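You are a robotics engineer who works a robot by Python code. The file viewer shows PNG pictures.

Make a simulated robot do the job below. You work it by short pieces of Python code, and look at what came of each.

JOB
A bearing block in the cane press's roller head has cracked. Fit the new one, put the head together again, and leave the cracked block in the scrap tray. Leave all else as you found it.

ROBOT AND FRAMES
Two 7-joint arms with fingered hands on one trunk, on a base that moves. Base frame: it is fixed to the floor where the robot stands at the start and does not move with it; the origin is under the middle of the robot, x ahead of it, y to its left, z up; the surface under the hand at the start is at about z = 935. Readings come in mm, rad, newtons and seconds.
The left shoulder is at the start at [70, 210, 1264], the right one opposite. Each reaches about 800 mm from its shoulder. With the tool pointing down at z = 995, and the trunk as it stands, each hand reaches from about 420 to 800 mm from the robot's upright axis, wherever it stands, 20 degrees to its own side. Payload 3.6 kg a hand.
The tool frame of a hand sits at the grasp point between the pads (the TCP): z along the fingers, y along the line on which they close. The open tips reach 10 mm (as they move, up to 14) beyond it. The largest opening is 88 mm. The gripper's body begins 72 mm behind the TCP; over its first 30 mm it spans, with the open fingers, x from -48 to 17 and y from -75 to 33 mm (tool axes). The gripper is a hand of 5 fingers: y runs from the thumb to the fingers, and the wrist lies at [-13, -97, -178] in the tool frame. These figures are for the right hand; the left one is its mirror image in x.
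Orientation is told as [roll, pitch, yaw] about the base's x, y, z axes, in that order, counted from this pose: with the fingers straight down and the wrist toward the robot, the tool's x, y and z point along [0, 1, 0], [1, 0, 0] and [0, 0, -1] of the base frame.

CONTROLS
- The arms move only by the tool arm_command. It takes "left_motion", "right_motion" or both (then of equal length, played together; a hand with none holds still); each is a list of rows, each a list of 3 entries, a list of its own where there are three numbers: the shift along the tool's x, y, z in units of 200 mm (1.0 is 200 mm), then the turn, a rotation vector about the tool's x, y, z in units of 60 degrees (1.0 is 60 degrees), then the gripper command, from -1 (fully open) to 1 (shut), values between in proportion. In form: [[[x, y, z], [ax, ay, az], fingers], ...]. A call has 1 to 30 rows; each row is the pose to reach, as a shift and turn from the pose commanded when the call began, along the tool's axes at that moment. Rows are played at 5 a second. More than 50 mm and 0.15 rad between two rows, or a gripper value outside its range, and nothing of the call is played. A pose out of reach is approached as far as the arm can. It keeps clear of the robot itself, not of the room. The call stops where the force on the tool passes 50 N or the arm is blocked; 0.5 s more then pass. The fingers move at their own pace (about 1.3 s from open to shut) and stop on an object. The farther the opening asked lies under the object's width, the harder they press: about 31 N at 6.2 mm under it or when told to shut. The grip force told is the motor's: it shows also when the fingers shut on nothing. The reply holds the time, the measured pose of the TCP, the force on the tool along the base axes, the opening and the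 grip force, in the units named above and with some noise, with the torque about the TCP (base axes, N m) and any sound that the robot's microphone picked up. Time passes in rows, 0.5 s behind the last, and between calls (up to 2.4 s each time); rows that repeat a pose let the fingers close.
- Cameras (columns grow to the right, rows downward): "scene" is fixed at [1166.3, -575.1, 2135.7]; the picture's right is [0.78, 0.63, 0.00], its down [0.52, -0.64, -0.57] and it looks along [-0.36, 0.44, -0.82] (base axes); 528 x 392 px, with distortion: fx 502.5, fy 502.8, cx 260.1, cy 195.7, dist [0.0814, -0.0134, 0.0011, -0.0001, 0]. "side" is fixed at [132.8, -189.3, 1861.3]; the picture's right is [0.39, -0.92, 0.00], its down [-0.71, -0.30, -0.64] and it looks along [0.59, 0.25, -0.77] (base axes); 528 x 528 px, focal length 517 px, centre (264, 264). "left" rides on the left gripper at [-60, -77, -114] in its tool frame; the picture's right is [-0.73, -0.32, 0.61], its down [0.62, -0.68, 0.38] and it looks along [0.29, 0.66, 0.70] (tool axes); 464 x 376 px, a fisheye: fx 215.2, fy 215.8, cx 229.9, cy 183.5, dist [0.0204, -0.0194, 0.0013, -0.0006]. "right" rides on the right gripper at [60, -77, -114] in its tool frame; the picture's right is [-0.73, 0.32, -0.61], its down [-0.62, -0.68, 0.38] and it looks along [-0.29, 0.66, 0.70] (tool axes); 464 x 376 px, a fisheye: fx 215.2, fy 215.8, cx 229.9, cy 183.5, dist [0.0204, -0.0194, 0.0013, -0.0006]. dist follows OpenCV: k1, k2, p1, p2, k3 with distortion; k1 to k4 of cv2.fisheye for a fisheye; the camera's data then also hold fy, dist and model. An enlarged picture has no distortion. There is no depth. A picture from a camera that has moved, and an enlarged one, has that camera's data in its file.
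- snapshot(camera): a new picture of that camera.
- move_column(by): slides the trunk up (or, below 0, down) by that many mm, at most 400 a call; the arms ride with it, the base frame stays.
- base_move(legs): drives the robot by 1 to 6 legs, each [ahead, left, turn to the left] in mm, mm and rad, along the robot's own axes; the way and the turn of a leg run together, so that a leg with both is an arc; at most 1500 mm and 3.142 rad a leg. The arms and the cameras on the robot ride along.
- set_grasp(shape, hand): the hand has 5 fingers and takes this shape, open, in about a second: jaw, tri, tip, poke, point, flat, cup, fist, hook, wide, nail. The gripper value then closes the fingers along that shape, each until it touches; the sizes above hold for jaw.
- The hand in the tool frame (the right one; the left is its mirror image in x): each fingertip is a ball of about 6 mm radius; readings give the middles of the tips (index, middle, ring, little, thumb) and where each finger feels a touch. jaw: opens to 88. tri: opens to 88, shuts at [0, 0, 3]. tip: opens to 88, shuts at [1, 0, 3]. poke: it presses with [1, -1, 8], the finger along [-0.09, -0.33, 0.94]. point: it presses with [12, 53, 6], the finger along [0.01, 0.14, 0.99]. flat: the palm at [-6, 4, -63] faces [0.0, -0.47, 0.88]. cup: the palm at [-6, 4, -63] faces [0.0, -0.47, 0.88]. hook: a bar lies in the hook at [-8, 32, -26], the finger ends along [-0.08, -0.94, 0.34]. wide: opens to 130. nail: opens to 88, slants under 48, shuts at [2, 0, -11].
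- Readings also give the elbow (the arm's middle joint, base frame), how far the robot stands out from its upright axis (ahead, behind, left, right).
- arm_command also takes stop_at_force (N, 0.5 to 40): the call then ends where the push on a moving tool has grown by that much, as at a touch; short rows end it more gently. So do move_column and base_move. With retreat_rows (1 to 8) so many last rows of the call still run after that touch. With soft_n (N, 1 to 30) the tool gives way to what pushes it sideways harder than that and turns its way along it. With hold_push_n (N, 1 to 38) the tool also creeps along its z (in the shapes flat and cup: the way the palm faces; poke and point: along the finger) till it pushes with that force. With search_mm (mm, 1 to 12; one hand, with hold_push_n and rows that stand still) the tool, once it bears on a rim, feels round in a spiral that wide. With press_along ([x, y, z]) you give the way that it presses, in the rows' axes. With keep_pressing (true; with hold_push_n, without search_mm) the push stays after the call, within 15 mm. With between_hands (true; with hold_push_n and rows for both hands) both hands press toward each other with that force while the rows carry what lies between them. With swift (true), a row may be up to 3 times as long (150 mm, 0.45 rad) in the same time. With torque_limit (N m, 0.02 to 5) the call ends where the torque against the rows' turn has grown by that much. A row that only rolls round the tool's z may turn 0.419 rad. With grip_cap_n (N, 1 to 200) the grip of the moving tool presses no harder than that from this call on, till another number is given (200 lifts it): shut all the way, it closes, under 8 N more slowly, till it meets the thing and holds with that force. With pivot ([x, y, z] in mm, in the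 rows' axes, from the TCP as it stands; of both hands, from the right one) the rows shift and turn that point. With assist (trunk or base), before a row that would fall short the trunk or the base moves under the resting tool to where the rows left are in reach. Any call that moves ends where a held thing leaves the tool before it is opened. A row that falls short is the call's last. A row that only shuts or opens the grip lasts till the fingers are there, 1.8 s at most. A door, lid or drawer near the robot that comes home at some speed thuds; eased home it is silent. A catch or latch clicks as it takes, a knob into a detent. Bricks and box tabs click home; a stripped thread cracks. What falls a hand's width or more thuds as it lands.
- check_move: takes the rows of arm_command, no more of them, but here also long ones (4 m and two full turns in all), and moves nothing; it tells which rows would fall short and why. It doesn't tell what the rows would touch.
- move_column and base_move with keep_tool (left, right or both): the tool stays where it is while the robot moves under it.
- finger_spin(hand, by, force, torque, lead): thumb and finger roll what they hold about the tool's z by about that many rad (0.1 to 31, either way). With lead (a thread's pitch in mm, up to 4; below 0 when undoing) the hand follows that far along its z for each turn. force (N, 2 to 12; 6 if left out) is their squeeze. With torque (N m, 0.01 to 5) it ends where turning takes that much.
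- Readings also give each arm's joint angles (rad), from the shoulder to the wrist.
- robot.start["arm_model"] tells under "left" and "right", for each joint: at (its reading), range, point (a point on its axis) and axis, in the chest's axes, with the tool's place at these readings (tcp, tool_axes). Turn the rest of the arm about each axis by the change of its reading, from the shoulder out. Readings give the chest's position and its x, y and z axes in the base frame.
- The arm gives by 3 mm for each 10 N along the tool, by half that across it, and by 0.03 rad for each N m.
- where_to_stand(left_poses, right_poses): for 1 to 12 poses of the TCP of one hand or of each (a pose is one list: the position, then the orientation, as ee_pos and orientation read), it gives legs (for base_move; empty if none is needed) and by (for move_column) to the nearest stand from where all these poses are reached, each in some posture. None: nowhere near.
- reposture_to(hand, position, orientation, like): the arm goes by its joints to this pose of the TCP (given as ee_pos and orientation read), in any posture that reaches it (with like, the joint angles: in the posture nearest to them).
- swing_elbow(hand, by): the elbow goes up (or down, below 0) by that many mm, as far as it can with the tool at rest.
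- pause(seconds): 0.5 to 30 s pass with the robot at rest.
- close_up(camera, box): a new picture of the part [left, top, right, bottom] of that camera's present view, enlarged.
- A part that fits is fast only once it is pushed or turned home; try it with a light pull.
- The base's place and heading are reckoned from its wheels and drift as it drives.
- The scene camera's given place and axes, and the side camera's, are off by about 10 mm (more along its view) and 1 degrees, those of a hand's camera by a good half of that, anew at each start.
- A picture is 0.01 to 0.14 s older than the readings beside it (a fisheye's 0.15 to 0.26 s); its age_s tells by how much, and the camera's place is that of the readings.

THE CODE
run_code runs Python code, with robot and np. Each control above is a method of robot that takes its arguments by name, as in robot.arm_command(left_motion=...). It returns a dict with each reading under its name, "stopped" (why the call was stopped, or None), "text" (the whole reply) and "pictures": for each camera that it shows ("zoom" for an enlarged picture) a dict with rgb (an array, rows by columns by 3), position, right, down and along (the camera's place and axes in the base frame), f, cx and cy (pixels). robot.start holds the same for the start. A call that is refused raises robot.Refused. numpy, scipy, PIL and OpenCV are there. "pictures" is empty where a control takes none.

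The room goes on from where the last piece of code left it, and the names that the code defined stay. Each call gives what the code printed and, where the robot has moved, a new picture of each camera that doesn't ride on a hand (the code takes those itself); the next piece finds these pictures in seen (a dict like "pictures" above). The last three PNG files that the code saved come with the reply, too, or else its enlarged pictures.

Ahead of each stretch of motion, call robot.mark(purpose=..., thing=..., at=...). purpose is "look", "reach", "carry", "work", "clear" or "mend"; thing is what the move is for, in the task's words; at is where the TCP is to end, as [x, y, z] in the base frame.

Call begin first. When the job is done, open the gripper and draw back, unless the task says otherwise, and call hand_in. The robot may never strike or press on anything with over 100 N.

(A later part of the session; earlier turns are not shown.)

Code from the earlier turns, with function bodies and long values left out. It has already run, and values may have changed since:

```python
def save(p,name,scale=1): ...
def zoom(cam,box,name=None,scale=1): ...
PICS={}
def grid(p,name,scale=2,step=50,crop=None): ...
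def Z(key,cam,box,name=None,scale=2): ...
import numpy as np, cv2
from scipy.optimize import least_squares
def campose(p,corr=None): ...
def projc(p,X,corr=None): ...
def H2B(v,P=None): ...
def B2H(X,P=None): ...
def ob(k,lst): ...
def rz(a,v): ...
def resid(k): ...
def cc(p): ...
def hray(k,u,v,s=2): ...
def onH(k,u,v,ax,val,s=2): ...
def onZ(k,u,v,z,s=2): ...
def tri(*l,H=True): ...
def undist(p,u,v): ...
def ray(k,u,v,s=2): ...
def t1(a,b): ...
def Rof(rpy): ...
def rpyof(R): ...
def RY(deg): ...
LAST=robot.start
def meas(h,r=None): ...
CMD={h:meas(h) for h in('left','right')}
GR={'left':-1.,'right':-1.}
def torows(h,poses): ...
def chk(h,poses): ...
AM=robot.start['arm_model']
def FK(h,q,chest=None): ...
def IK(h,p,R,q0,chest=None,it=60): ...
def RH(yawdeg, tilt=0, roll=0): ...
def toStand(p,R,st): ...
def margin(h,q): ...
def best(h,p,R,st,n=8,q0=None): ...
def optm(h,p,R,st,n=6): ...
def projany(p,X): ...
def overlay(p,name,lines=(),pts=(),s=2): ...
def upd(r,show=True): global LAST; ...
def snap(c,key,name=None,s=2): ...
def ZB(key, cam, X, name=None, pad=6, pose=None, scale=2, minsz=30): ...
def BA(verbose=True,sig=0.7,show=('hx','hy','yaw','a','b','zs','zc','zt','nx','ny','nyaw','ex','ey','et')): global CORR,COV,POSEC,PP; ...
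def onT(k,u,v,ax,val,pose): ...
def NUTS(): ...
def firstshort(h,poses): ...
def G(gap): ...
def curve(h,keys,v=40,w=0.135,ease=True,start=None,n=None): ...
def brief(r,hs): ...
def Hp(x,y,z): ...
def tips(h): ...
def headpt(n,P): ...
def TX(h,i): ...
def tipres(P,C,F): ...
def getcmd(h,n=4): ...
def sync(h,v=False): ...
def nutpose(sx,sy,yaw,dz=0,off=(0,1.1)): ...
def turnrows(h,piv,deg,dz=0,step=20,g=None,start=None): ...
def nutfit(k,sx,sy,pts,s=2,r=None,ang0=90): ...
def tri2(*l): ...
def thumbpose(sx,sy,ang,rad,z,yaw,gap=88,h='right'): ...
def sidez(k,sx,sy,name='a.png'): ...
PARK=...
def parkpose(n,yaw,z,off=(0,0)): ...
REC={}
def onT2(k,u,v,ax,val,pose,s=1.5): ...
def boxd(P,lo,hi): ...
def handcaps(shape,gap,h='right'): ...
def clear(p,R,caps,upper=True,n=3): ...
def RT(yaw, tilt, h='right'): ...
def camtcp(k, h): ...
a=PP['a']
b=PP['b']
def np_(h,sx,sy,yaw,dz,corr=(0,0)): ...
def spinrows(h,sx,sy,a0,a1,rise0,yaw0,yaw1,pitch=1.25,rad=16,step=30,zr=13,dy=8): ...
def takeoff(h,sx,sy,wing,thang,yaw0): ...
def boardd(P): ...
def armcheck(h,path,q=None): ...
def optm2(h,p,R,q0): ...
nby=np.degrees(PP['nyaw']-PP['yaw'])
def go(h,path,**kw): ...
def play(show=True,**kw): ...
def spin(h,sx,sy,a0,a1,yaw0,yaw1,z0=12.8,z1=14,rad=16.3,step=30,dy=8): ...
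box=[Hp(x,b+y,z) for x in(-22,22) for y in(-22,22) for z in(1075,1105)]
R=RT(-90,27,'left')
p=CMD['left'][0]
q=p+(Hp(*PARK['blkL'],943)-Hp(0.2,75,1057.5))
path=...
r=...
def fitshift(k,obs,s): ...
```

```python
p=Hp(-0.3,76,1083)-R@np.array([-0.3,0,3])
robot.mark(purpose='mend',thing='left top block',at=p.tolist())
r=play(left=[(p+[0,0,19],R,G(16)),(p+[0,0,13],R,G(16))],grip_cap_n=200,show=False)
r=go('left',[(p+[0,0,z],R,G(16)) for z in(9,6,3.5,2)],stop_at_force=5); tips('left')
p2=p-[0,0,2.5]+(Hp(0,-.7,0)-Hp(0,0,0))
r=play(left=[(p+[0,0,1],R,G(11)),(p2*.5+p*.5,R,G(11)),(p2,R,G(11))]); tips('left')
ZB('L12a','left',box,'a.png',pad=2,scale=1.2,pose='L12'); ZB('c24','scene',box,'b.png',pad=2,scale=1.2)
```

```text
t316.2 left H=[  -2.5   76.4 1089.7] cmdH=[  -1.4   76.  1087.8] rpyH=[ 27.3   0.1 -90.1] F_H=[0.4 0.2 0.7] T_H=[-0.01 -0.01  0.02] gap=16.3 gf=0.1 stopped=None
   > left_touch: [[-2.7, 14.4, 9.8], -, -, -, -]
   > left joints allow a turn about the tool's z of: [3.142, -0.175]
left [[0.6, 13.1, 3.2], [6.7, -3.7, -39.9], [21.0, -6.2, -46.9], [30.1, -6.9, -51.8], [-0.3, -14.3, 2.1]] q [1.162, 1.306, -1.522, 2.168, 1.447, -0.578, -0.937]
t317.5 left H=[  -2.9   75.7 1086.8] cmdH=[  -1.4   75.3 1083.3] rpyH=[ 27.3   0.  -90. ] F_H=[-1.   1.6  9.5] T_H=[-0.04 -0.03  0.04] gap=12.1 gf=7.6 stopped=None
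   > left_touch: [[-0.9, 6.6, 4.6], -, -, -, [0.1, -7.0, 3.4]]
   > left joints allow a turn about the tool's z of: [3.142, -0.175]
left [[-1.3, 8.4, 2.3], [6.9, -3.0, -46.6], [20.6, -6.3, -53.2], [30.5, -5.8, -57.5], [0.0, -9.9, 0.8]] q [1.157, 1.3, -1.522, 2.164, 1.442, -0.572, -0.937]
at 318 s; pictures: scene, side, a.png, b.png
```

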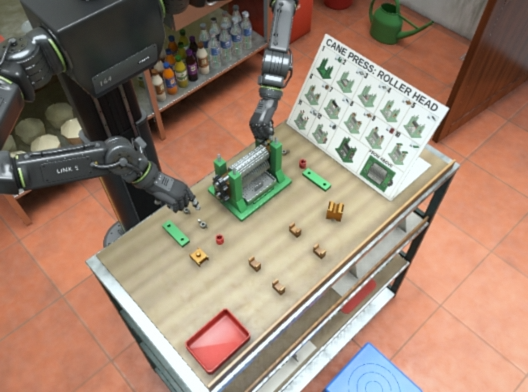

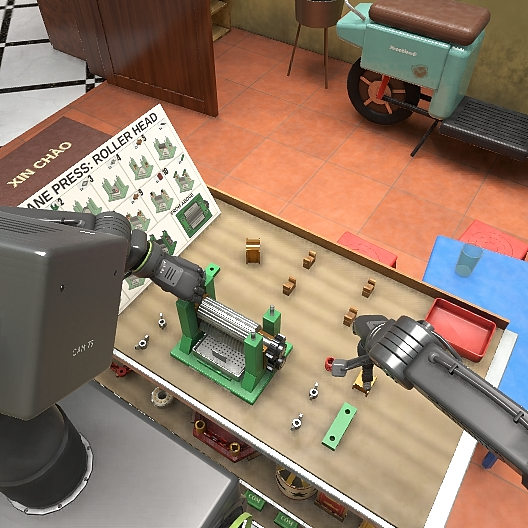

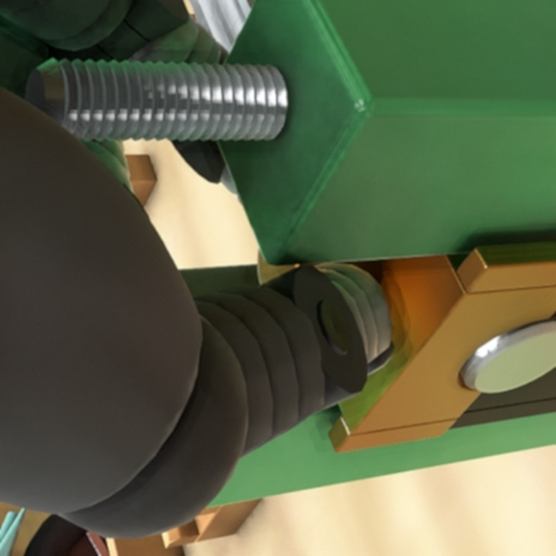

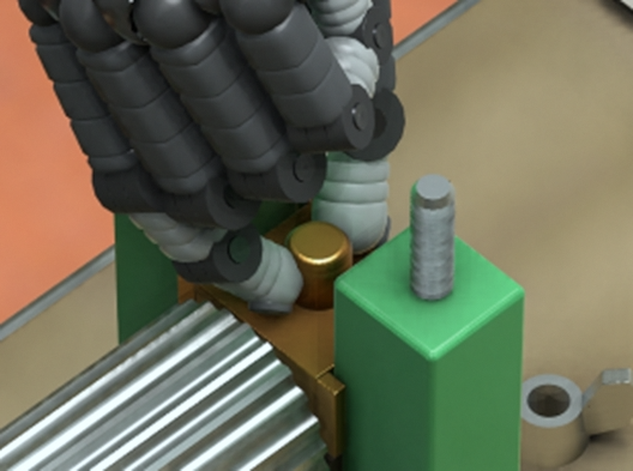

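```python
def Hd(x,y,z): return Hp(x,y,z)-Hp(0,0,0)
sync('left',True); p0=CMD['left'][0]
p=Hp(1.3,75.9,1085.5)
r=play(left=[(p0+[0,0,3],R,G(15)),(p+[0,0,1],R,G(15)),(p,R,G(15))]); tips('left')
r=play(left=[(p-Hd(0,.5,.5),R,G(0))],grip_cap_n=12); tips('left')
ZB('L13a','left',box,'a.png',pad=2,scale=1.2,pose='L13'); ZB('c25','scene',box,'b.png',pad=2,scale=1.2)
```

```text
sync left cmd-est [  -1.9   74.1 1084.3] mine [  -1.4   75.3 1083.3] meas [  -2.9   75.7 1086.8]
t320.7 left H=[  -0.3   76.6 1087.6] cmdH=[   1.3   75.9 1085.5] rpyH=[ 26.7  -0.2 -90.1] F_H=[-4.4 -2.5  5.3] T_H=[-0.03 -0.    0.04] gap=15.1 gf=0.1 stopped=None
   > left_touch: [[-2.0, 10.2, 7.0], -, -, -, [-2.7, -10.6, 7.2]]
   > left joints allow a turn about the tool's z of: [3.142, -0.175]
left [[-0.8, 11.1, 2.1], [7.0, -1.7, -49.4], [20.6, -2.7, -54.9], [30.6, -4.3, -58.5], [-1.2, -10.8, 2.0]] q [1.161, 1.297, -1.518, 2.149, 1.478, -0.579, -0.963]
t321.8 left H=[   0.1   76.8 1087.1] cmdH=[   1.3   75.4 1085. ] rpyH=[ 26.9  -0.2 -89.9] F_H=[-3.7 -1.1  7.4] T_H=[-0.01 -0.01 -0.04] gap=14.1 gf=12.1 stopped=None
   > left_touch: [[-1.3, 7.4, 5.0], -, -, -, [-0.7, -6.8, 4.0]]
   > left joints allow a turn about the tool's z of: [3.142, -0.175]
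left [[-0.8, 10.3, 2.0], [7.1, -3.5, -47.9], [20.5, -5.5, -52.3], [30.4, -6.7, -57.8], [0.4, -9.1, 1.3]] q [1.159, 1.295, -1.518, 2.145, 1.478, -0.579, -0.963]
at 322 s; pictures: scene, side, a.png, b.png
```

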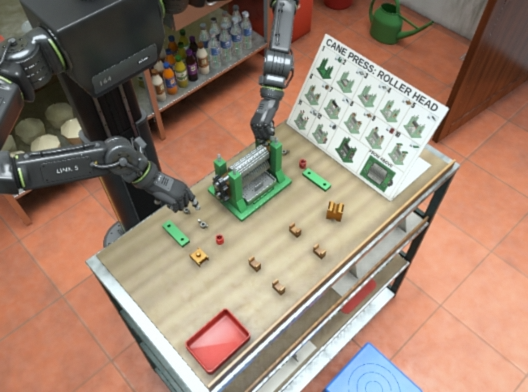

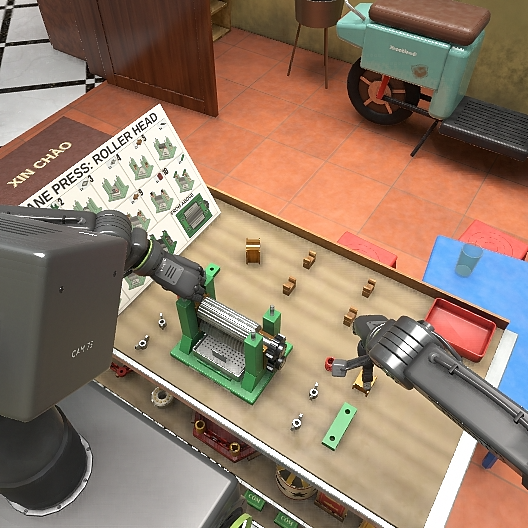

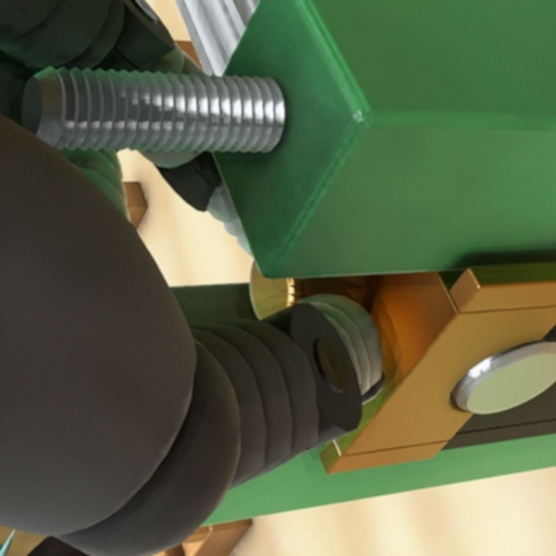

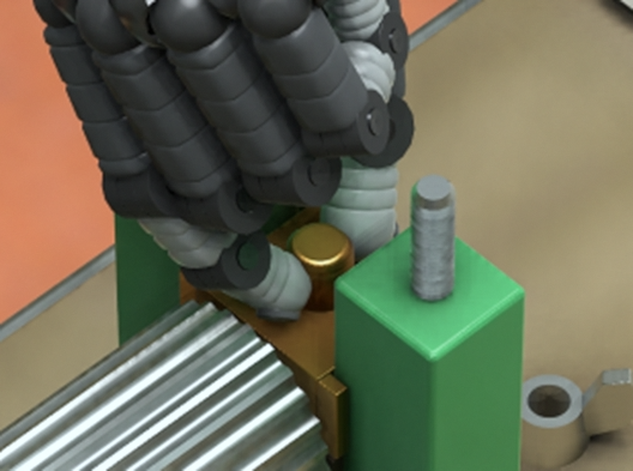

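```python
p=Hp(0.3,75.4,1087.5)
REC['blkL_seat']=(p.copy(),R.copy())
robot.mark(purpose='carry',thing='left top block',at=Hp(*PARK['blkL'],975).tolist())
r=play(left=[(p+[0,0,z],R,G(0)) for z in(0,3,8,14)]); tips('left')
ZB('L14a','left',box,'a.png',pad=2,scale=1.2,pose='L14'); ZB('c26','scene',box,'b.png',pad=2,scale=1.2)
```

```text
t323.5 left H=[  -0.2   77.7 1098.8] cmdH=[   0.3   75.4 1101.5] rpyH=[ 26.5  -0.3 -89.9] F_H=[-0.9 -2.3 -2.6] T_H=[ 0.    0.   -0.02] gap=13.1 gf=12.4 stopped=None
   > left_touch: [[-0.4, 7.1, 3.5], -, -, -, [-0.2, -6.0, 2.9]]
   > left joints allow a turn about the tool's z of: [3.142, -0.349]
left [[-0.8, 10.3, 2.0], [6.9, -1.8, -49.4], [21.1, -4.9, -53.7], [31.1, -5.7, -57.4], [-1.2, -8.9, 0.6]] q [1.176, 1.311, -1.499, 2.168, 1.496, -0.609, -0.955]
at 324 s; pictures: scene, side, a.png, b.png
```

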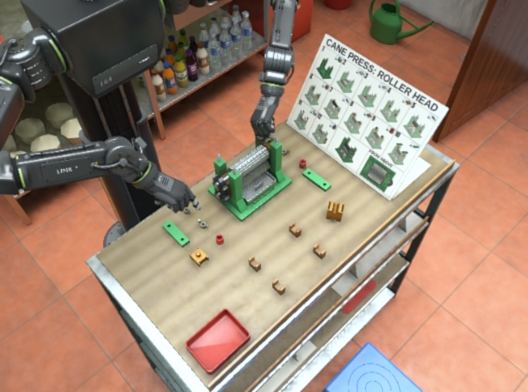

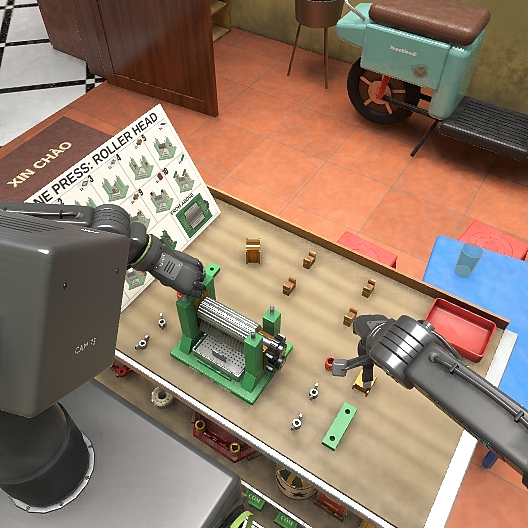

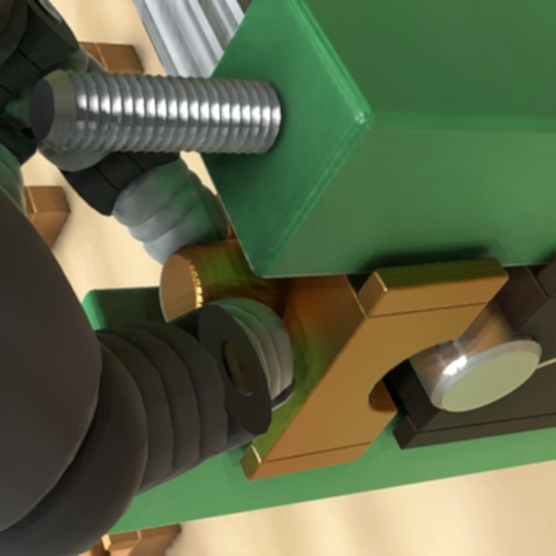

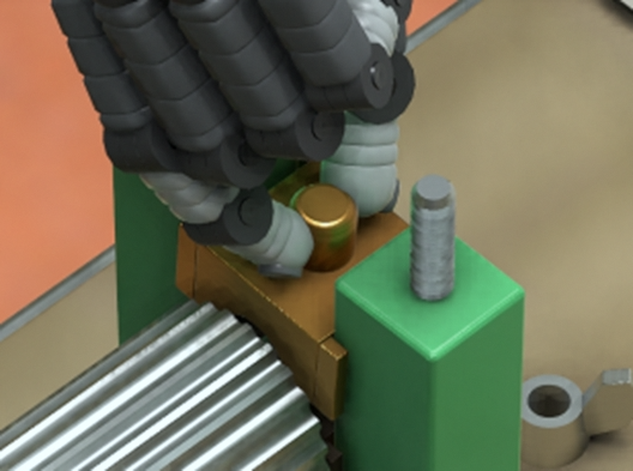

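```python
import inspect
print(PARK); print({k:(np.round(B2H(v[0]),1) if isinstance(v,tuple) else v) for k,v in REC.items()})
print(box)
```

```text
{'NR': (-60, -185), 'FR': (10, -185), 'capR': (-25, -258), 'sprR': (80, -185), 'blkR': (80, -258), 'NL': (-85, 160), 'FL': (-25, 160), 'capL': (115, 160), 'sprL': (35, 160), 'blkL': (140, 85)}
{'capR': array([ -25.2, -257.4,  953.6]), 'sprR_seat': array([  -0.3,  -76.8, 1097.5]), 'sprR': array([  79.9, -184.4,  961.6]), 'blkR_seat': array([  -0.5,  -76. , 1088.1]), 'blkR': array([  79.6, -257.2,  971.7]), 'capL': array([115.8, 159.7, 953.7]), 'sprL_seat': array([  -0.6,   74.7, 1097.2]), 'sprL': array([ 34.4, 160.8, 960.7]), 'blkL_seat': array([   0.3,   75.4, 1087.5])}
[array([ 580.39,  148.17, 1075.  ]), array([ 580.39,  148.17, 1105.  ]), array([ 587.28,  191.62, 1075.  ]), array([ 587.28,  191.62, 1105.  ]), array([ 623.85,  141.27, 1075.  ]), array([ 623.85,  141.27, 1105.  ]), array([ 630.74,  184.73, 1075.  ]), array([ 630.74,  184.73, 1105.  ])]
at 324 s; pictures: none, as the robot has not moved
```

```python
snap('side','side_n'); snap('scene','scene_n')
print([k for k in PICS][-12:])
bx=[Hp(x,y,z) for x in(-45,45) for y in(55,100) for z in(1010,1130)]
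ZB('s1','side',bx,'a.png'); ZB('s2','scene',bx,'b.png'); snap('left','l1','c.png')
```

```text
['L10a', 'c21', 'L11a', 'c23', 'L12a', 'c24', 'L13a', 'c25', 'L14a', 'c26', 'side_n', 'scene_n']
at 327 s; pictures: a.png, b.png, c.png
```

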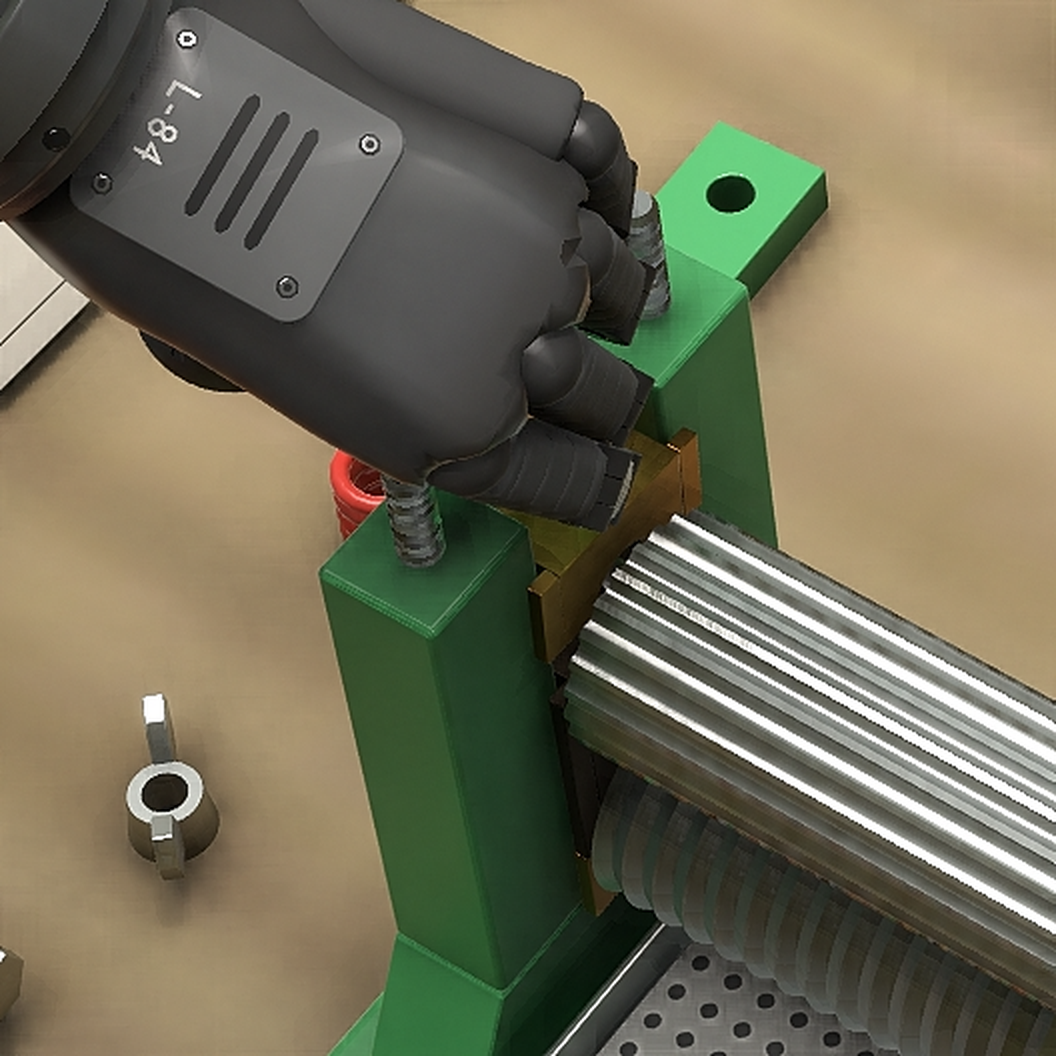

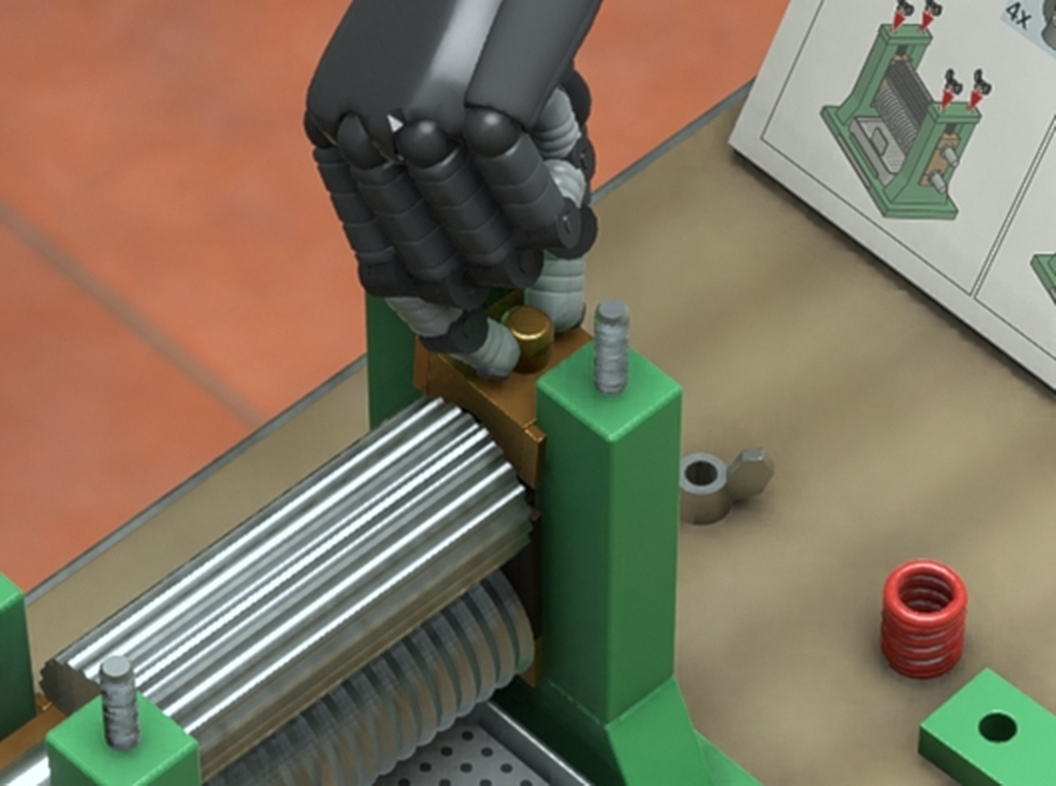

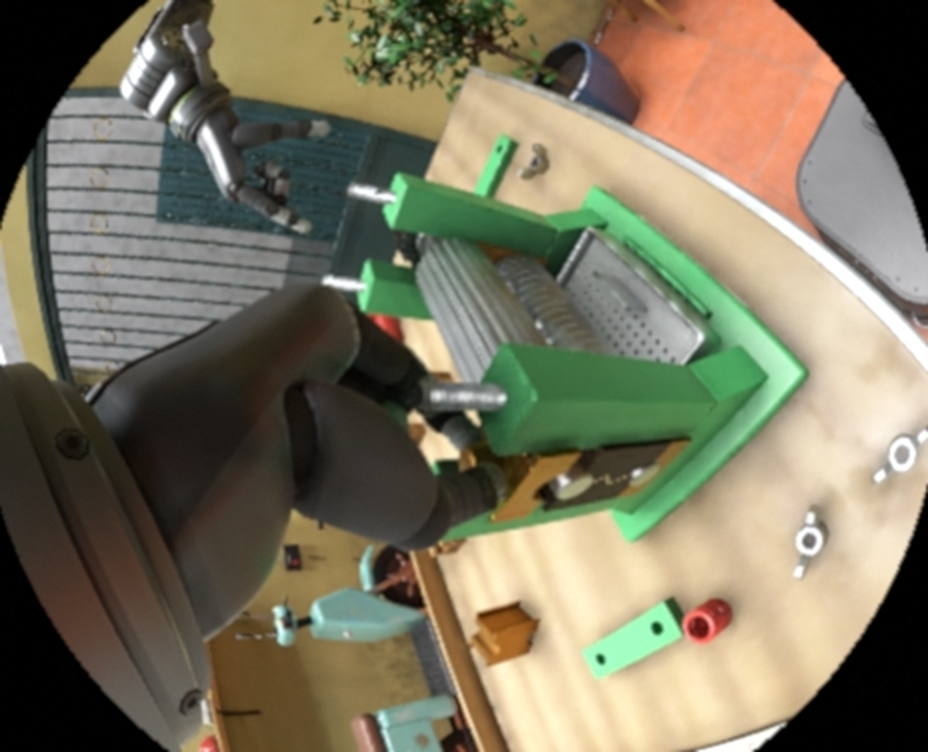

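```python
bx=[Hp(x,y,z) for x in(-20,20) for y in(58,95) for z in(1075,1105)]
ZB('s2','scene',bx,'b.png',pad=2); ZB('l2','left',[Hp(x,y,z) for x in(-22,22) for y in(60,95) for z in(1040,1110)],'c.png',pad=2)
tips('left'); brief(LAST,['left'])
print(B2H(np.array(LAST['left_ee_pos'])))
p_,R_=meas('left'); T=np.array(LAST['left_fingertips']); print(B2H(p_+T@R_.T).round(1))
```

```text
left [[-0.8, 10.3, 2.0], [6.9, -1.8, -49.4], [21.1, -4.9, -53.7], [31.1, -5.7, -57.4], [-1.2, -8.9, 0.6]] q [1.176, 1.311, -1.499, 2.168, 1.496, -0.609, -0.955]
t323.5 left H=[  -0.2   77.7 1098.8] cmdH=[   0.3   75.4 1101.5] rpyH=[ 26.5  -0.3 -89.9] F_H=[-0.9 -2.3 -2.6] T_H=[ 0.    0.   -0.02] gap=13.1 gf=12.4 stopped=None
   > left_touch: [[-0.4, 7.1, 3.5], -, -, -, [-0.2, -6.0, 2.9]]
   > left joints allow a turn about the tool's z of: [3.142, -0.349]
[  -0.18   77.65 1098.8 ]
[[   0.    67.3 1096.7]
 [ -16.1   79.7 1146.1]
 [  -5.3   82.8 1156.2]
 [   2.    83.7 1164. ]
 [  -1.    86.5 1097.7]]
at 329 s; pictures: b.png, c.png
```

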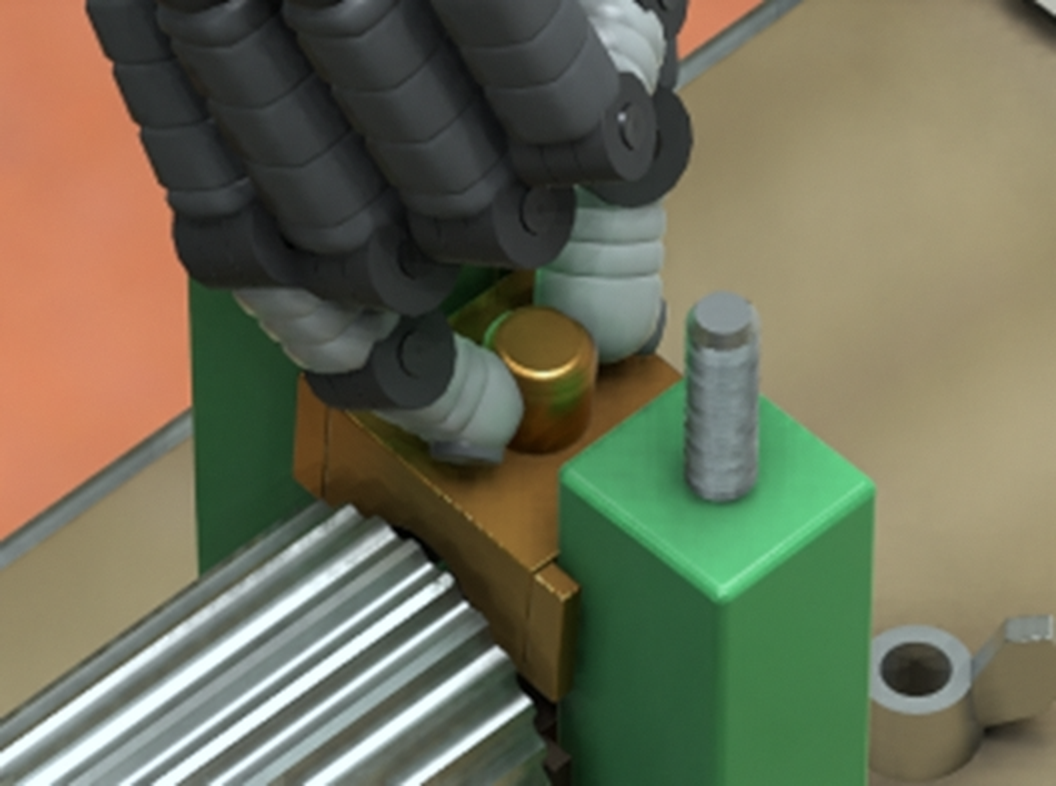

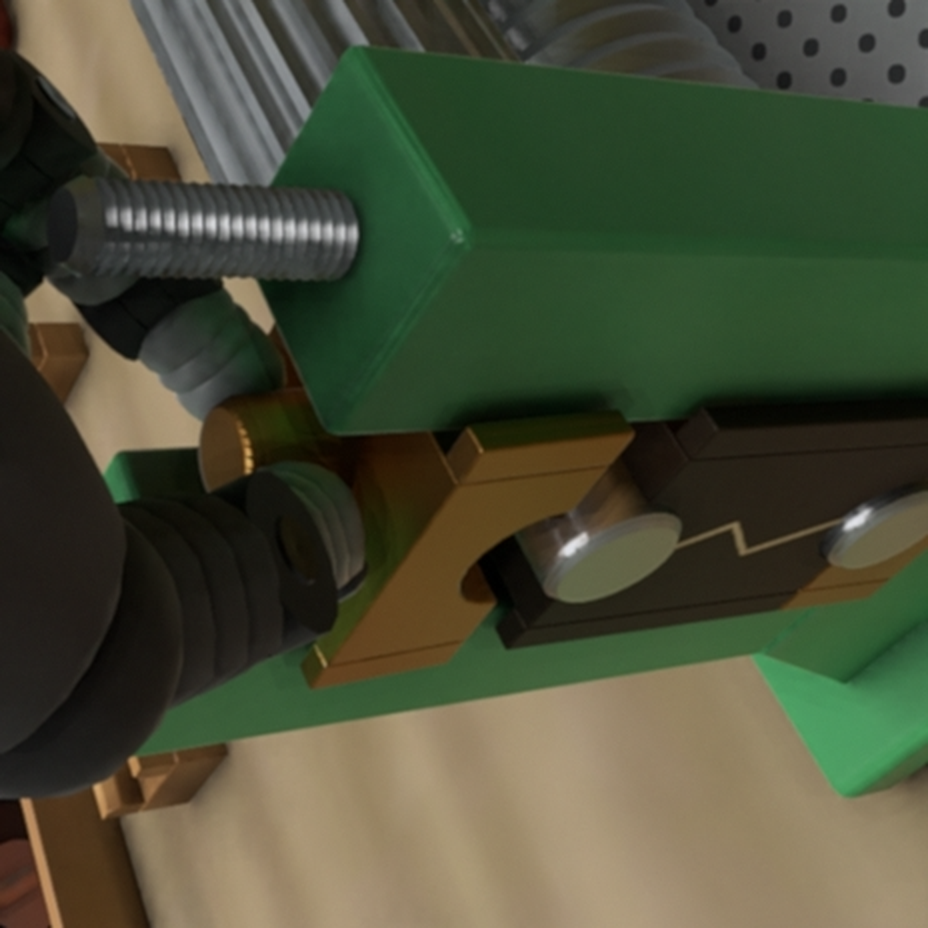

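```python
print(B2H(getcmd('left')).round(1), B2H(CMD['left'][0]).round(1))
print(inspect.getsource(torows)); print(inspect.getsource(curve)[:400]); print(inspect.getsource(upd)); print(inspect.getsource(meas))
```

```text
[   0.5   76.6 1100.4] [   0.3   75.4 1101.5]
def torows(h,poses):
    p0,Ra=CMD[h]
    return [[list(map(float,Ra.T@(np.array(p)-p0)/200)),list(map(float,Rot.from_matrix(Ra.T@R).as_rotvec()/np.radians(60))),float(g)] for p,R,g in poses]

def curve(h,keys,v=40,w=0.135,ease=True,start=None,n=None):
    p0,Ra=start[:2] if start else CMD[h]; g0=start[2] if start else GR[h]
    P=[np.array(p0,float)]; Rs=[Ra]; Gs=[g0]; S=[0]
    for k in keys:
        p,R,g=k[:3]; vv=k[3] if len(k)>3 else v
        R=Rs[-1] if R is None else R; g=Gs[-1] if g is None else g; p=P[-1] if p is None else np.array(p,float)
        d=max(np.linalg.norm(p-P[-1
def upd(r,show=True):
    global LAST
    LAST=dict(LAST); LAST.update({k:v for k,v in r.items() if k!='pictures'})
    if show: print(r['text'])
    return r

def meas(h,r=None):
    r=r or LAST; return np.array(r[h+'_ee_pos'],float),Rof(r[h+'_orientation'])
at 331 s; pictures: scene, side
```

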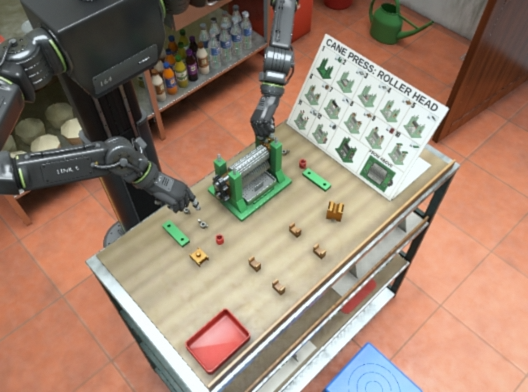

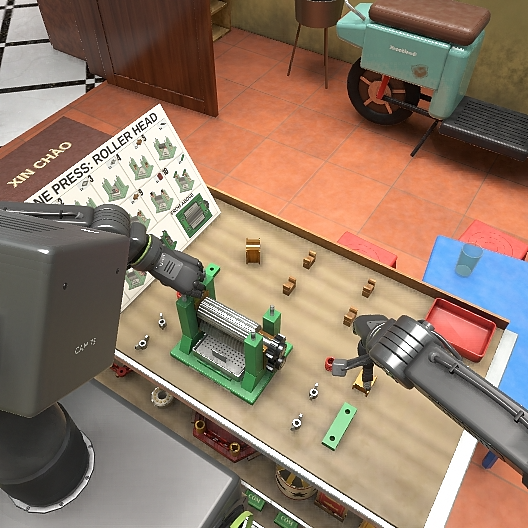

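```python
sync('left'); R=RT(-90,27,'left')
robot.mark(purpose='carry',thing='left top block',at=list(map(float,Hp(0.3,74.8,1146))))
path=curve('left',[(Hp(0.3,75.0,1104),R,G(0),3),(Hp(0.3,74.8,1120),R,G(0),6),(Hp(0.3,74.8,1146),R,G(0),9)])
print(len(path))
r=go('left',path,grip_cap_n=12)
bx=[Hp(x,y,z) for x in(-35,35) for y in(55,95) for z in(1085,1160)]
ZB('s2','scene',bx,'b.png',pad=2)
```

```text
8
t335.3 left H=[   0.8   75.5 1144. ] cmdH=[   0.3   74.8 1146. ] rpyH=[ 26.9   0.2 -89.9] F_H=[ 0.2  0.4 -2.3] T_H=[-0.01 -0.01  0.01] gap=13.0 gf=11.9 stopped=None
   > left_touch: [[-0.4, 6.8, 3.6], -, -, -, [1.2, -5.0, 2.0]]
   > left joints allow a turn about the tool's z of: [3.316, -1.222]
at 335 s; pictures: scene, side, b.png
```

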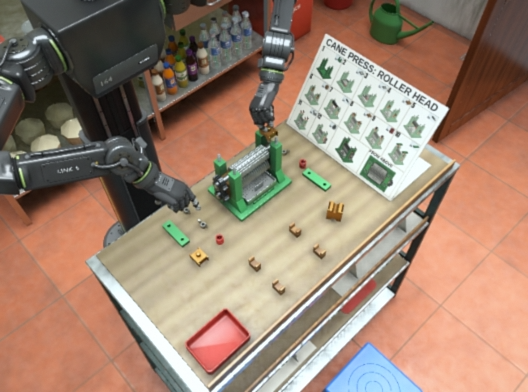

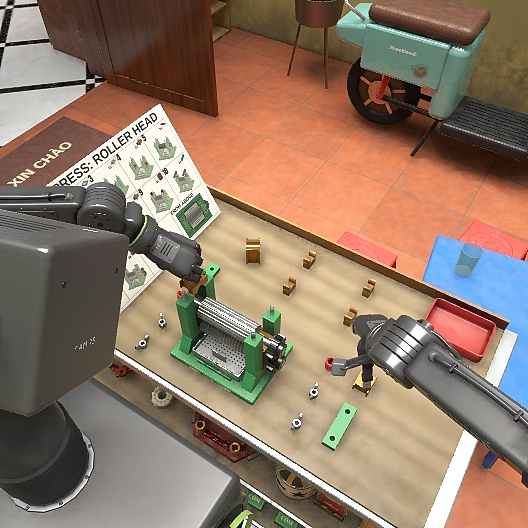

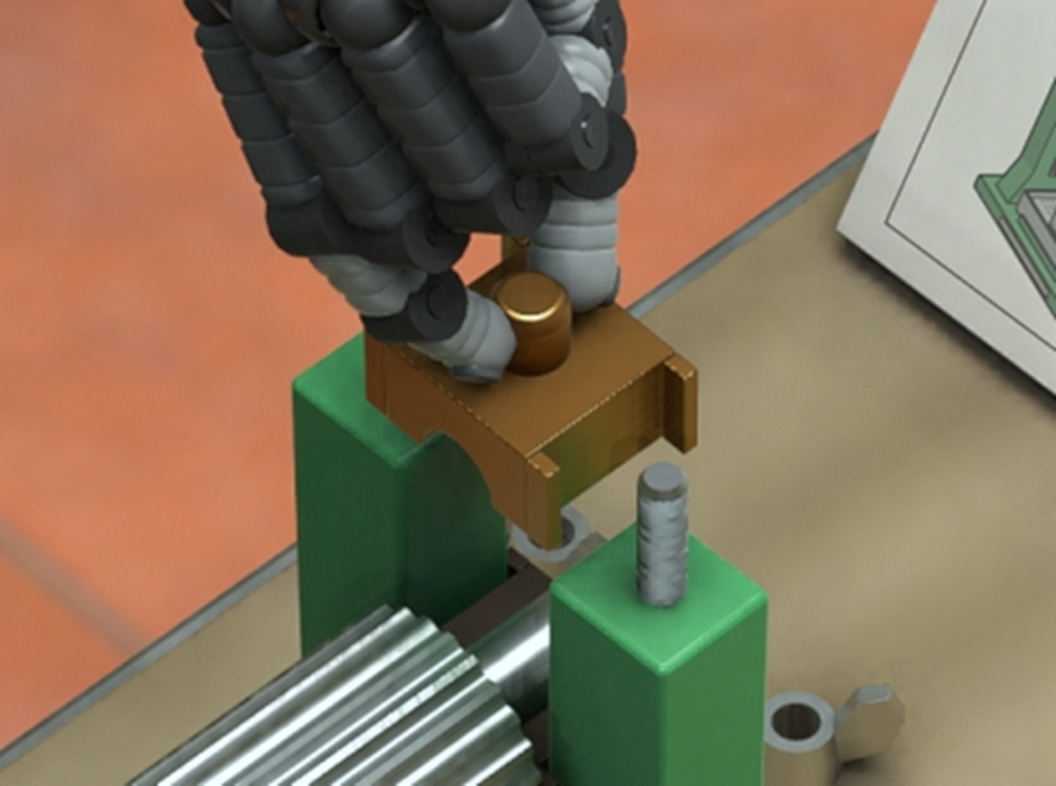

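```python
R=RT(-90,27,'left'); pk=Hp(140,85,972)
robot.mark(purpose='carry',thing='left top block',at=list(map(float,pk)))
path=curve('left',[(Hp(0.3,80,1162),R,G(0),14),(Hp(25,108,1172),R,G(0),22),(Hp(112,103,1140),R,G(0),30),(Hp(139,86,1040),R,G(0),30),(Hp(140,85,982),R,G(0),20)])
print(len(path))
r=go('left',path,grip_cap_n=12)
if not r['stopped']:
    sync('left',True)
    bx=[Hp(140+x,85+y,z) for x in(-30,30) for y in(-25,25) for z in(943,1000)]
    ZB('s2','scene',bx,'b.png',pad=2)
```

```text
14
t338.8 left H=[140.2  84.7 982.7] cmdH=[140.  85. 982.] rpyH=[ 27.    0.3 -90.1] F_H=[ 0.1  0.7 -1.1] T_H=[-0.06 -0.01  0.  ] gap=13.7 gf=12.5 stopped=None
   > left_touch: [[0.2, 7.1, 3.4], -, -, -, [0.6, -4.5, 2.6]]
   > left joints allow a turn about the tool's z of: [2.967, -0.349]
sync left cmd-est [140.6  86.1 981.9] mine [140.  85. 982.] meas [140.2  84.7 982.7]
at 339 s; pictures: scene, side, b.png
```

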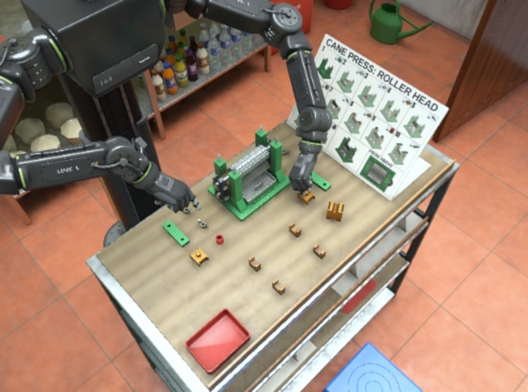

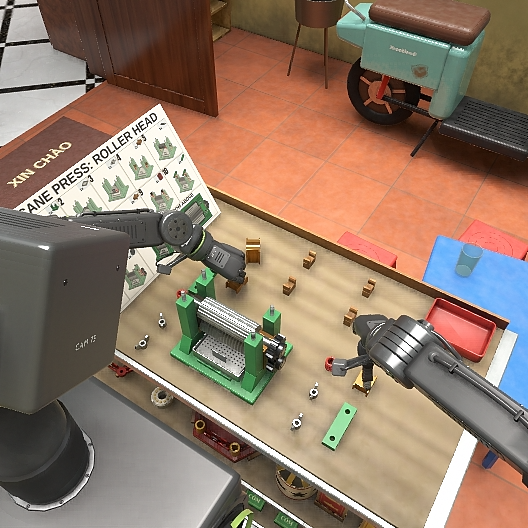

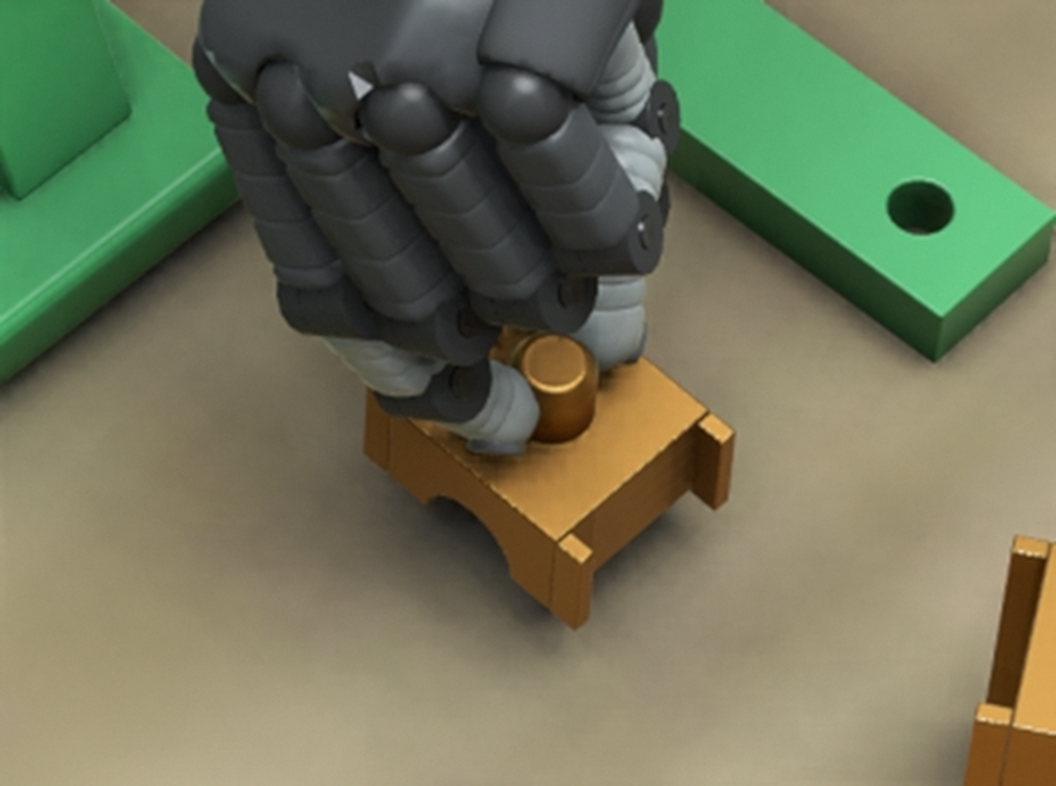

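```python
R=RT(-90,27,'left'); p0=B2H(CMD['left'][0])
path=[(Hp(p0[0],p0[1],z),R,G(0)) for z in (978,975,973,971.8,971)]
r=play(left=path,stop_at_force=2.5,grip_cap_n=12)
sync('left',True); REC['blkL']=CMD['left']
robot.mark(purpose='clear',thing='left top block',at=list(map(float,CMD['left'][0])))
r=play(left=[(CMD['left'][0],CMD['left'][1],G(34))],grip_cap_n=200)
bx=[Hp(140+x,85+y,z) for x in(-30,30) for y in(-25,25) for z in(943,1000)]
ZB('s2','scene',bx,'b.png',pad=2)
```

```text
t342.1 left H=[140.4  86.6 971.9] cmdH=[140.6  86.1 971. ] rpyH=[ 27.1  -0.2 -90.1] F_H=[0.2 0.1 1.4] T_H=[-0.04 -0.01  0.01] gap=13.7 gf=12.2 stopped=None
   > left_touch: [[-0.6, 7.2, 3.3], -, -, -, [1.3, -5.4, 1.3]]
   > left joints allow a turn about the tool's z of: [2.967, -0.349]
sync left cmd-est [140.6  85.9 971. ] mine [140.6  86.1 971. ] meas [140.4  86.6 971.9]
t343.9 left H=[140.5  84.4 970.6] cmdH=[140.6  85.9 971. ] rpyH=[ 27.1  -0.2 -90.1] F_H=[-0.3 -0.   0.1] T_H=[ 0.01 -0.01  0.01] gap=34.0 gf=0.1 stopped=None
   > left_mean force: [0.25, 0.16, 0.54]
   > right_mean force: [0.1, -0.01, -0.16]
   > left joints allow a turn about the tool's z of: [2.967, -0.349]
at 344 s; pictures: scene, side, b.png
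```

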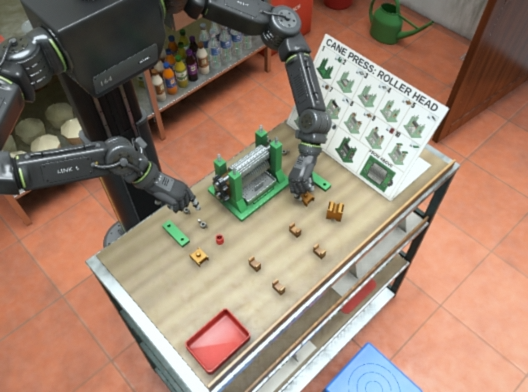

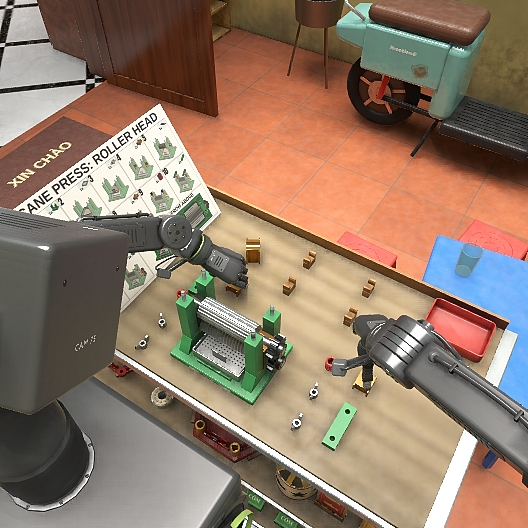

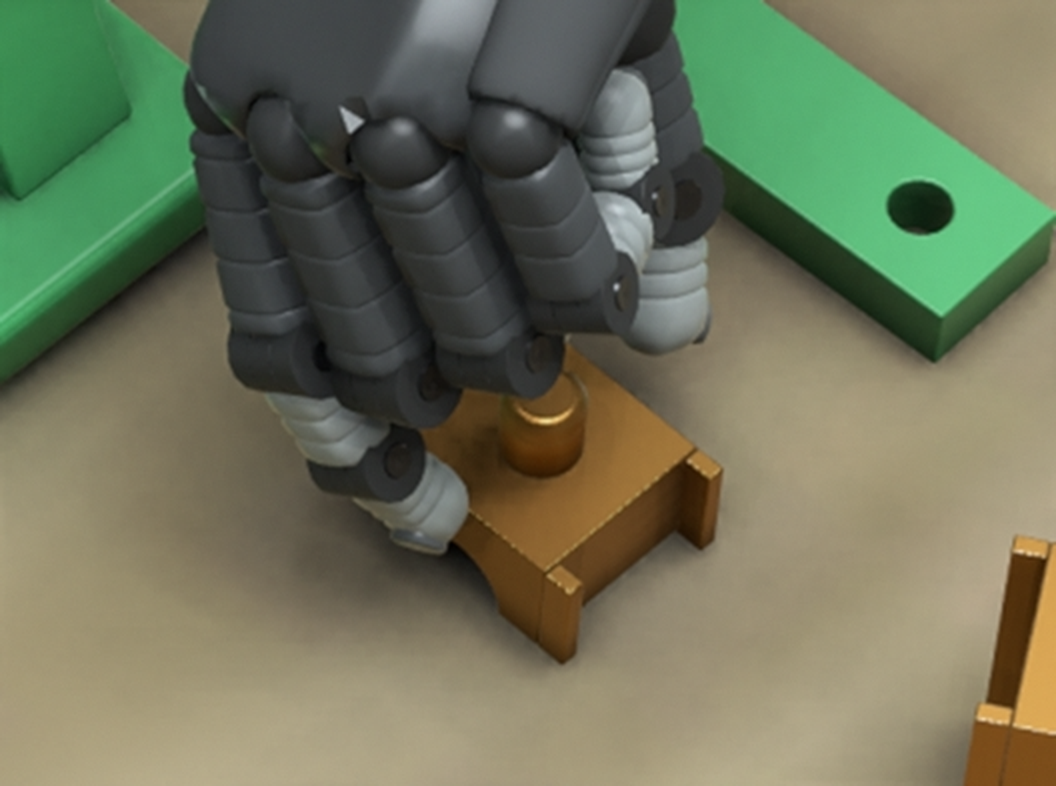

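```python
caps=handcaps('jaw',32,'left')
for tilt in (60,65,70,75,80,85):
    for x in (-4,-8):
        R=RT(-90,tilt,'left'); print(tilt,x,clear(Hp(x,75,1049),R,caps,upper=False,n=4))
```

```text
60 -4 [('ring-post', -3.3), ('little-post', 0.1), ('little-stud', 0.2), ('palm-post', 1.6)]
60 -8 [('ring-post', -3.3), ('little-post', 0.1), ('little-stud', 2.2), ('index-lowroll', 3.3)]
65 -4 [('ring-post', -3.3), ('little-post', -1.9), ('index-lowroll', 2.6), ('little-stud', 3.1)]
65 -8 [('ring-post', -2.0), ('little-post', -1.9), ('index-lowroll', 3.2), ('little-stud', 5.6)]
70 -4 [('little-post', -4.4), ('ring-post', -2.4), ('index-lowroll', 2.7), ('thenar-post', 6.0)]
70 -8 [('little-post', -3.7), ('ring-post', -0.0), ('index-lowroll', 3.2), ('thumb-post', 6.2)]
75 -4 [('little-post', -3.8), ('ring-post', -0.6), ('index-lowroll', 2.8), ('thenar-post', 6.0)]
75 -8 [('little-post', -1.4), ('ring-post', 1.7), ('index-lowroll', 3.3), ('thumb-post', 6.2)]
80 -4 [('little-post', -1.2), ('ring-post', 1.0), ('index-lowroll', 3.0), ('thenar-post', 6.0)]
80 -8 [('little-post', 1.1), ('ring-post', 3.2), ('index-lowroll', 3.4), ('thumb-post', 6.1)]
85 -4 [('little-post', 1.1), ('ring-post', 2.3), ('index-lowroll', 3.2), ('index2-lowroll', 5.2)]
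85 -8 [('little-post', 3.4), ('index-lowroll', 3.6), ('ring-post', 4.5), ('thumb-post', 6.1)]
at 344 s; pictures: none, as the robot has not moved
```

```python
q0=np.array(LAST['left_joint angles']); print(q0, AM['left']['range'])
q=q0
for tilt in (30,45,60,70,75,80,85,90):
    R=RT(-90,tilt,'left')
    o=optm2('left',Hp(-8,75,1049),R,q); o2=optm2('left',Hp(-8,75,1150),R,o[3]); q=o[3]
    print(tilt,o,o2[:3])
for tilt in (0,-10,-15):
    print(tilt,optm2('left',Hp(127,0,972),RT(-90,tilt,'left'),q0))
for tilt in (0,8,12,15,18,22):
    print('new',tilt,optm2('left',Hp(236,105,982),RT(nby-90,tilt,'left'),q0))
R0=CMD['left'][1]
for tilt in (70,75,80,85,90):
    R=RT(-90,tilt,'left')
    ps=[(Hp(138,86,1060),R0,-1),(Hp(100,86,1170),RT(-90,40,'left'),-1),(Hp(-8,75,1170),R,-1),(Hp(-8,75,1110),R,-1),(Hp(-8,75,1049),R,-1)]
    print(tilt,chk('left',ps)[:300].replace('\n',' | '))
```

```text
[ 0.98  0.83 -1.39  1.32  1.89 -0.6  -1.64] [[-1.15192, 2.96706], [-0.40143, 2.56563], [-2.56563, 2.56563], [0.03491, 2.51327], [-2.86234, 2.86234], [-1.41372, 1.41372], [-3.00197, 3.00197]]
30 (0.0, 0.38, 4, array([ 0.99,  1.28, -1.49,  2.13,  1.29, -0.46, -0.93]), array([-276.,  371., 1309.])) (0.0, 0.25, 4)
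45 (0.0, 0.31, 4, array([ 0.7 ,  1.32, -1.31,  2.2 ,  0.63, -0.28, -0.56]), array([-302.,  376., 1296.])) (0.0, 0.14, 4)
60 (0.0, 0.31, 4, array([ 0.06,  1.24, -0.75,  2.2 , -0.06, -0.19, -0.25]), array([-345.,  369., 1253.])) (0.0, 0.09, 4)
70 (0.0, 0.35, 4, array([-0.25,  1.07, -0.45,  2.17, -0.28, -0.09, -0.31]), array([-387.,  349., 1209.])) (0.0, 0.09, 4)
75 (0.0, 0.38, 4, array([-0.33,  0.96, -0.35,  2.13, -0.11, -0.01, -0.62]), array([-408.,  332., 1188.])) (0.0, 0.11, 4)
80 (0.0, 0.42, 4, array([-0.37,  0.9 , -0.32,  2.1 ,  0.1 ,  0.08, -0.95]), array([-420.,  320., 1174.])) (0.0, 0.13, 4)
85 (0.0, 0.46, 4, array([-0.39,  0.85, -0.31,  2.05,  0.14,  0.17, -1.07]), array([-427.,  310., 1165.])) (0.0, 0.16, 4)
90 (0.0, 0.51, 4, array([-0.39,  0.81, -0.32,  2.  ,  0.18,  0.27, -1.19]), array([-430.,  302., 1157.])) (0.0, 0.2, 4)
0 (0.0, 0.5, 6, array([ 1.26,  0.48, -1.78,  0.95,  2.27, -0.91, -1.46]), array([-103.,  200., 1277.]))
-10 (0.0, 0.25, 6, array([ 1.27,  0.3 , -1.89,  0.59,  2.48, -1.17, -1.53]), array([ -89.,  148., 1271.]))
-15 (0.9, 0.04, 6, array([ 1.23,  0.12, -1.97,  0.23,  2.61, -1.37, -1.6 ]), array([ -89.,   96., 1255.]))
new 0 (3.9, 0.16, 4, array([ 1.2 ,  0.27, -1.41,  0.2 ,  2.13, -0.97, -1.4 ]), array([ -90.,  139., 1263.]))
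new 8 (0.0, 0.45, 4, array([ 1.18,  0.4 , -1.48,  0.49,  2.06, -0.8 , -1.29]), array([-101.,  177., 1261.]))
new 12 (0.0, 0.63, 4, array([ 1.19,  0.48, -1.55,  0.67,  2.02, -0.68, -1.2 ]), array([-108.,  200., 1264.]))
new 15 (0.0, 0.73, 4, array([ 1.18,  0.52, -1.54,  0.76,  1.91, -0.61, -1.13]), array([-114.,  211., 1263.]))
new 18 (0.0, 0.8, 4, array([ 1.18,  0.55, -1.56,  0.84,  1.83, -0.55, -1.06]), array([-118.,  220., 1264.]))
new 22 (0.0, 0.89, 4, array([ 1.16,  0.58, -1.56,  0.93,  1.67, -0.48, -0.94]), array([-124.,  229., 1262.]))
70 left hand would fall short: row 2, 3, 4, 5 (row 2: joint 5, 6 at its end (1 is at the shoulder); short by 54.0 mm and 0.838 rad; no clear posture reaches the last pose from here; it does with the base 141.0 mm ahead and 141.0 to the left and the trunk moved by -150.0; with assist the robot looks for
75 left hand would fall short: row 2, 3, 4, 5 (row 2: joint 5, 6 at its end (1 is at the shoulder); short by 54.0 mm and 0.838 rad; no clear posture reaches the last pose from here; it does with the base 141.0 mm ahead and 141.0 to the left and the trunk moved by -150.0; with assist the robot looks for
80 left hand would fall short: row 2, 3, 4, 5 (row 2: joint 5, 6 at its end (1 is at the shoulder); short by 54.0 mm and 0.838 rad; no clear posture reaches the last pose from here; it does with the base 141.0 mm ahead and 141.0 to the left and the trunk moved by -300.0; with assist the robot looks for
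85 left hand would fall short: row 2, 3, 4, 5 (row 2: joint 5, 6 at its end (1 is at the shoulder); short by 54.0 mm and 0.838 rad; no clear posture reaches the last pose from here; it does with the base 141.0 mm ahead and 141.0 to the left and the trunk moved by -300.0; with assist the robot looks for
90 left hand would fall short: row 2, 3, 4, 5 (row 2: joint 5, 6 at its end (1 is at the shoulder); short by 54.0 mm and 0.838 rad; no clear posture reaches the last pose from here; it does with the base 141.0 mm ahead and 141.0 to the left and the trunk moved by -300.0; with assist the robot looks for
at 346 s; pictures: scene, side
```

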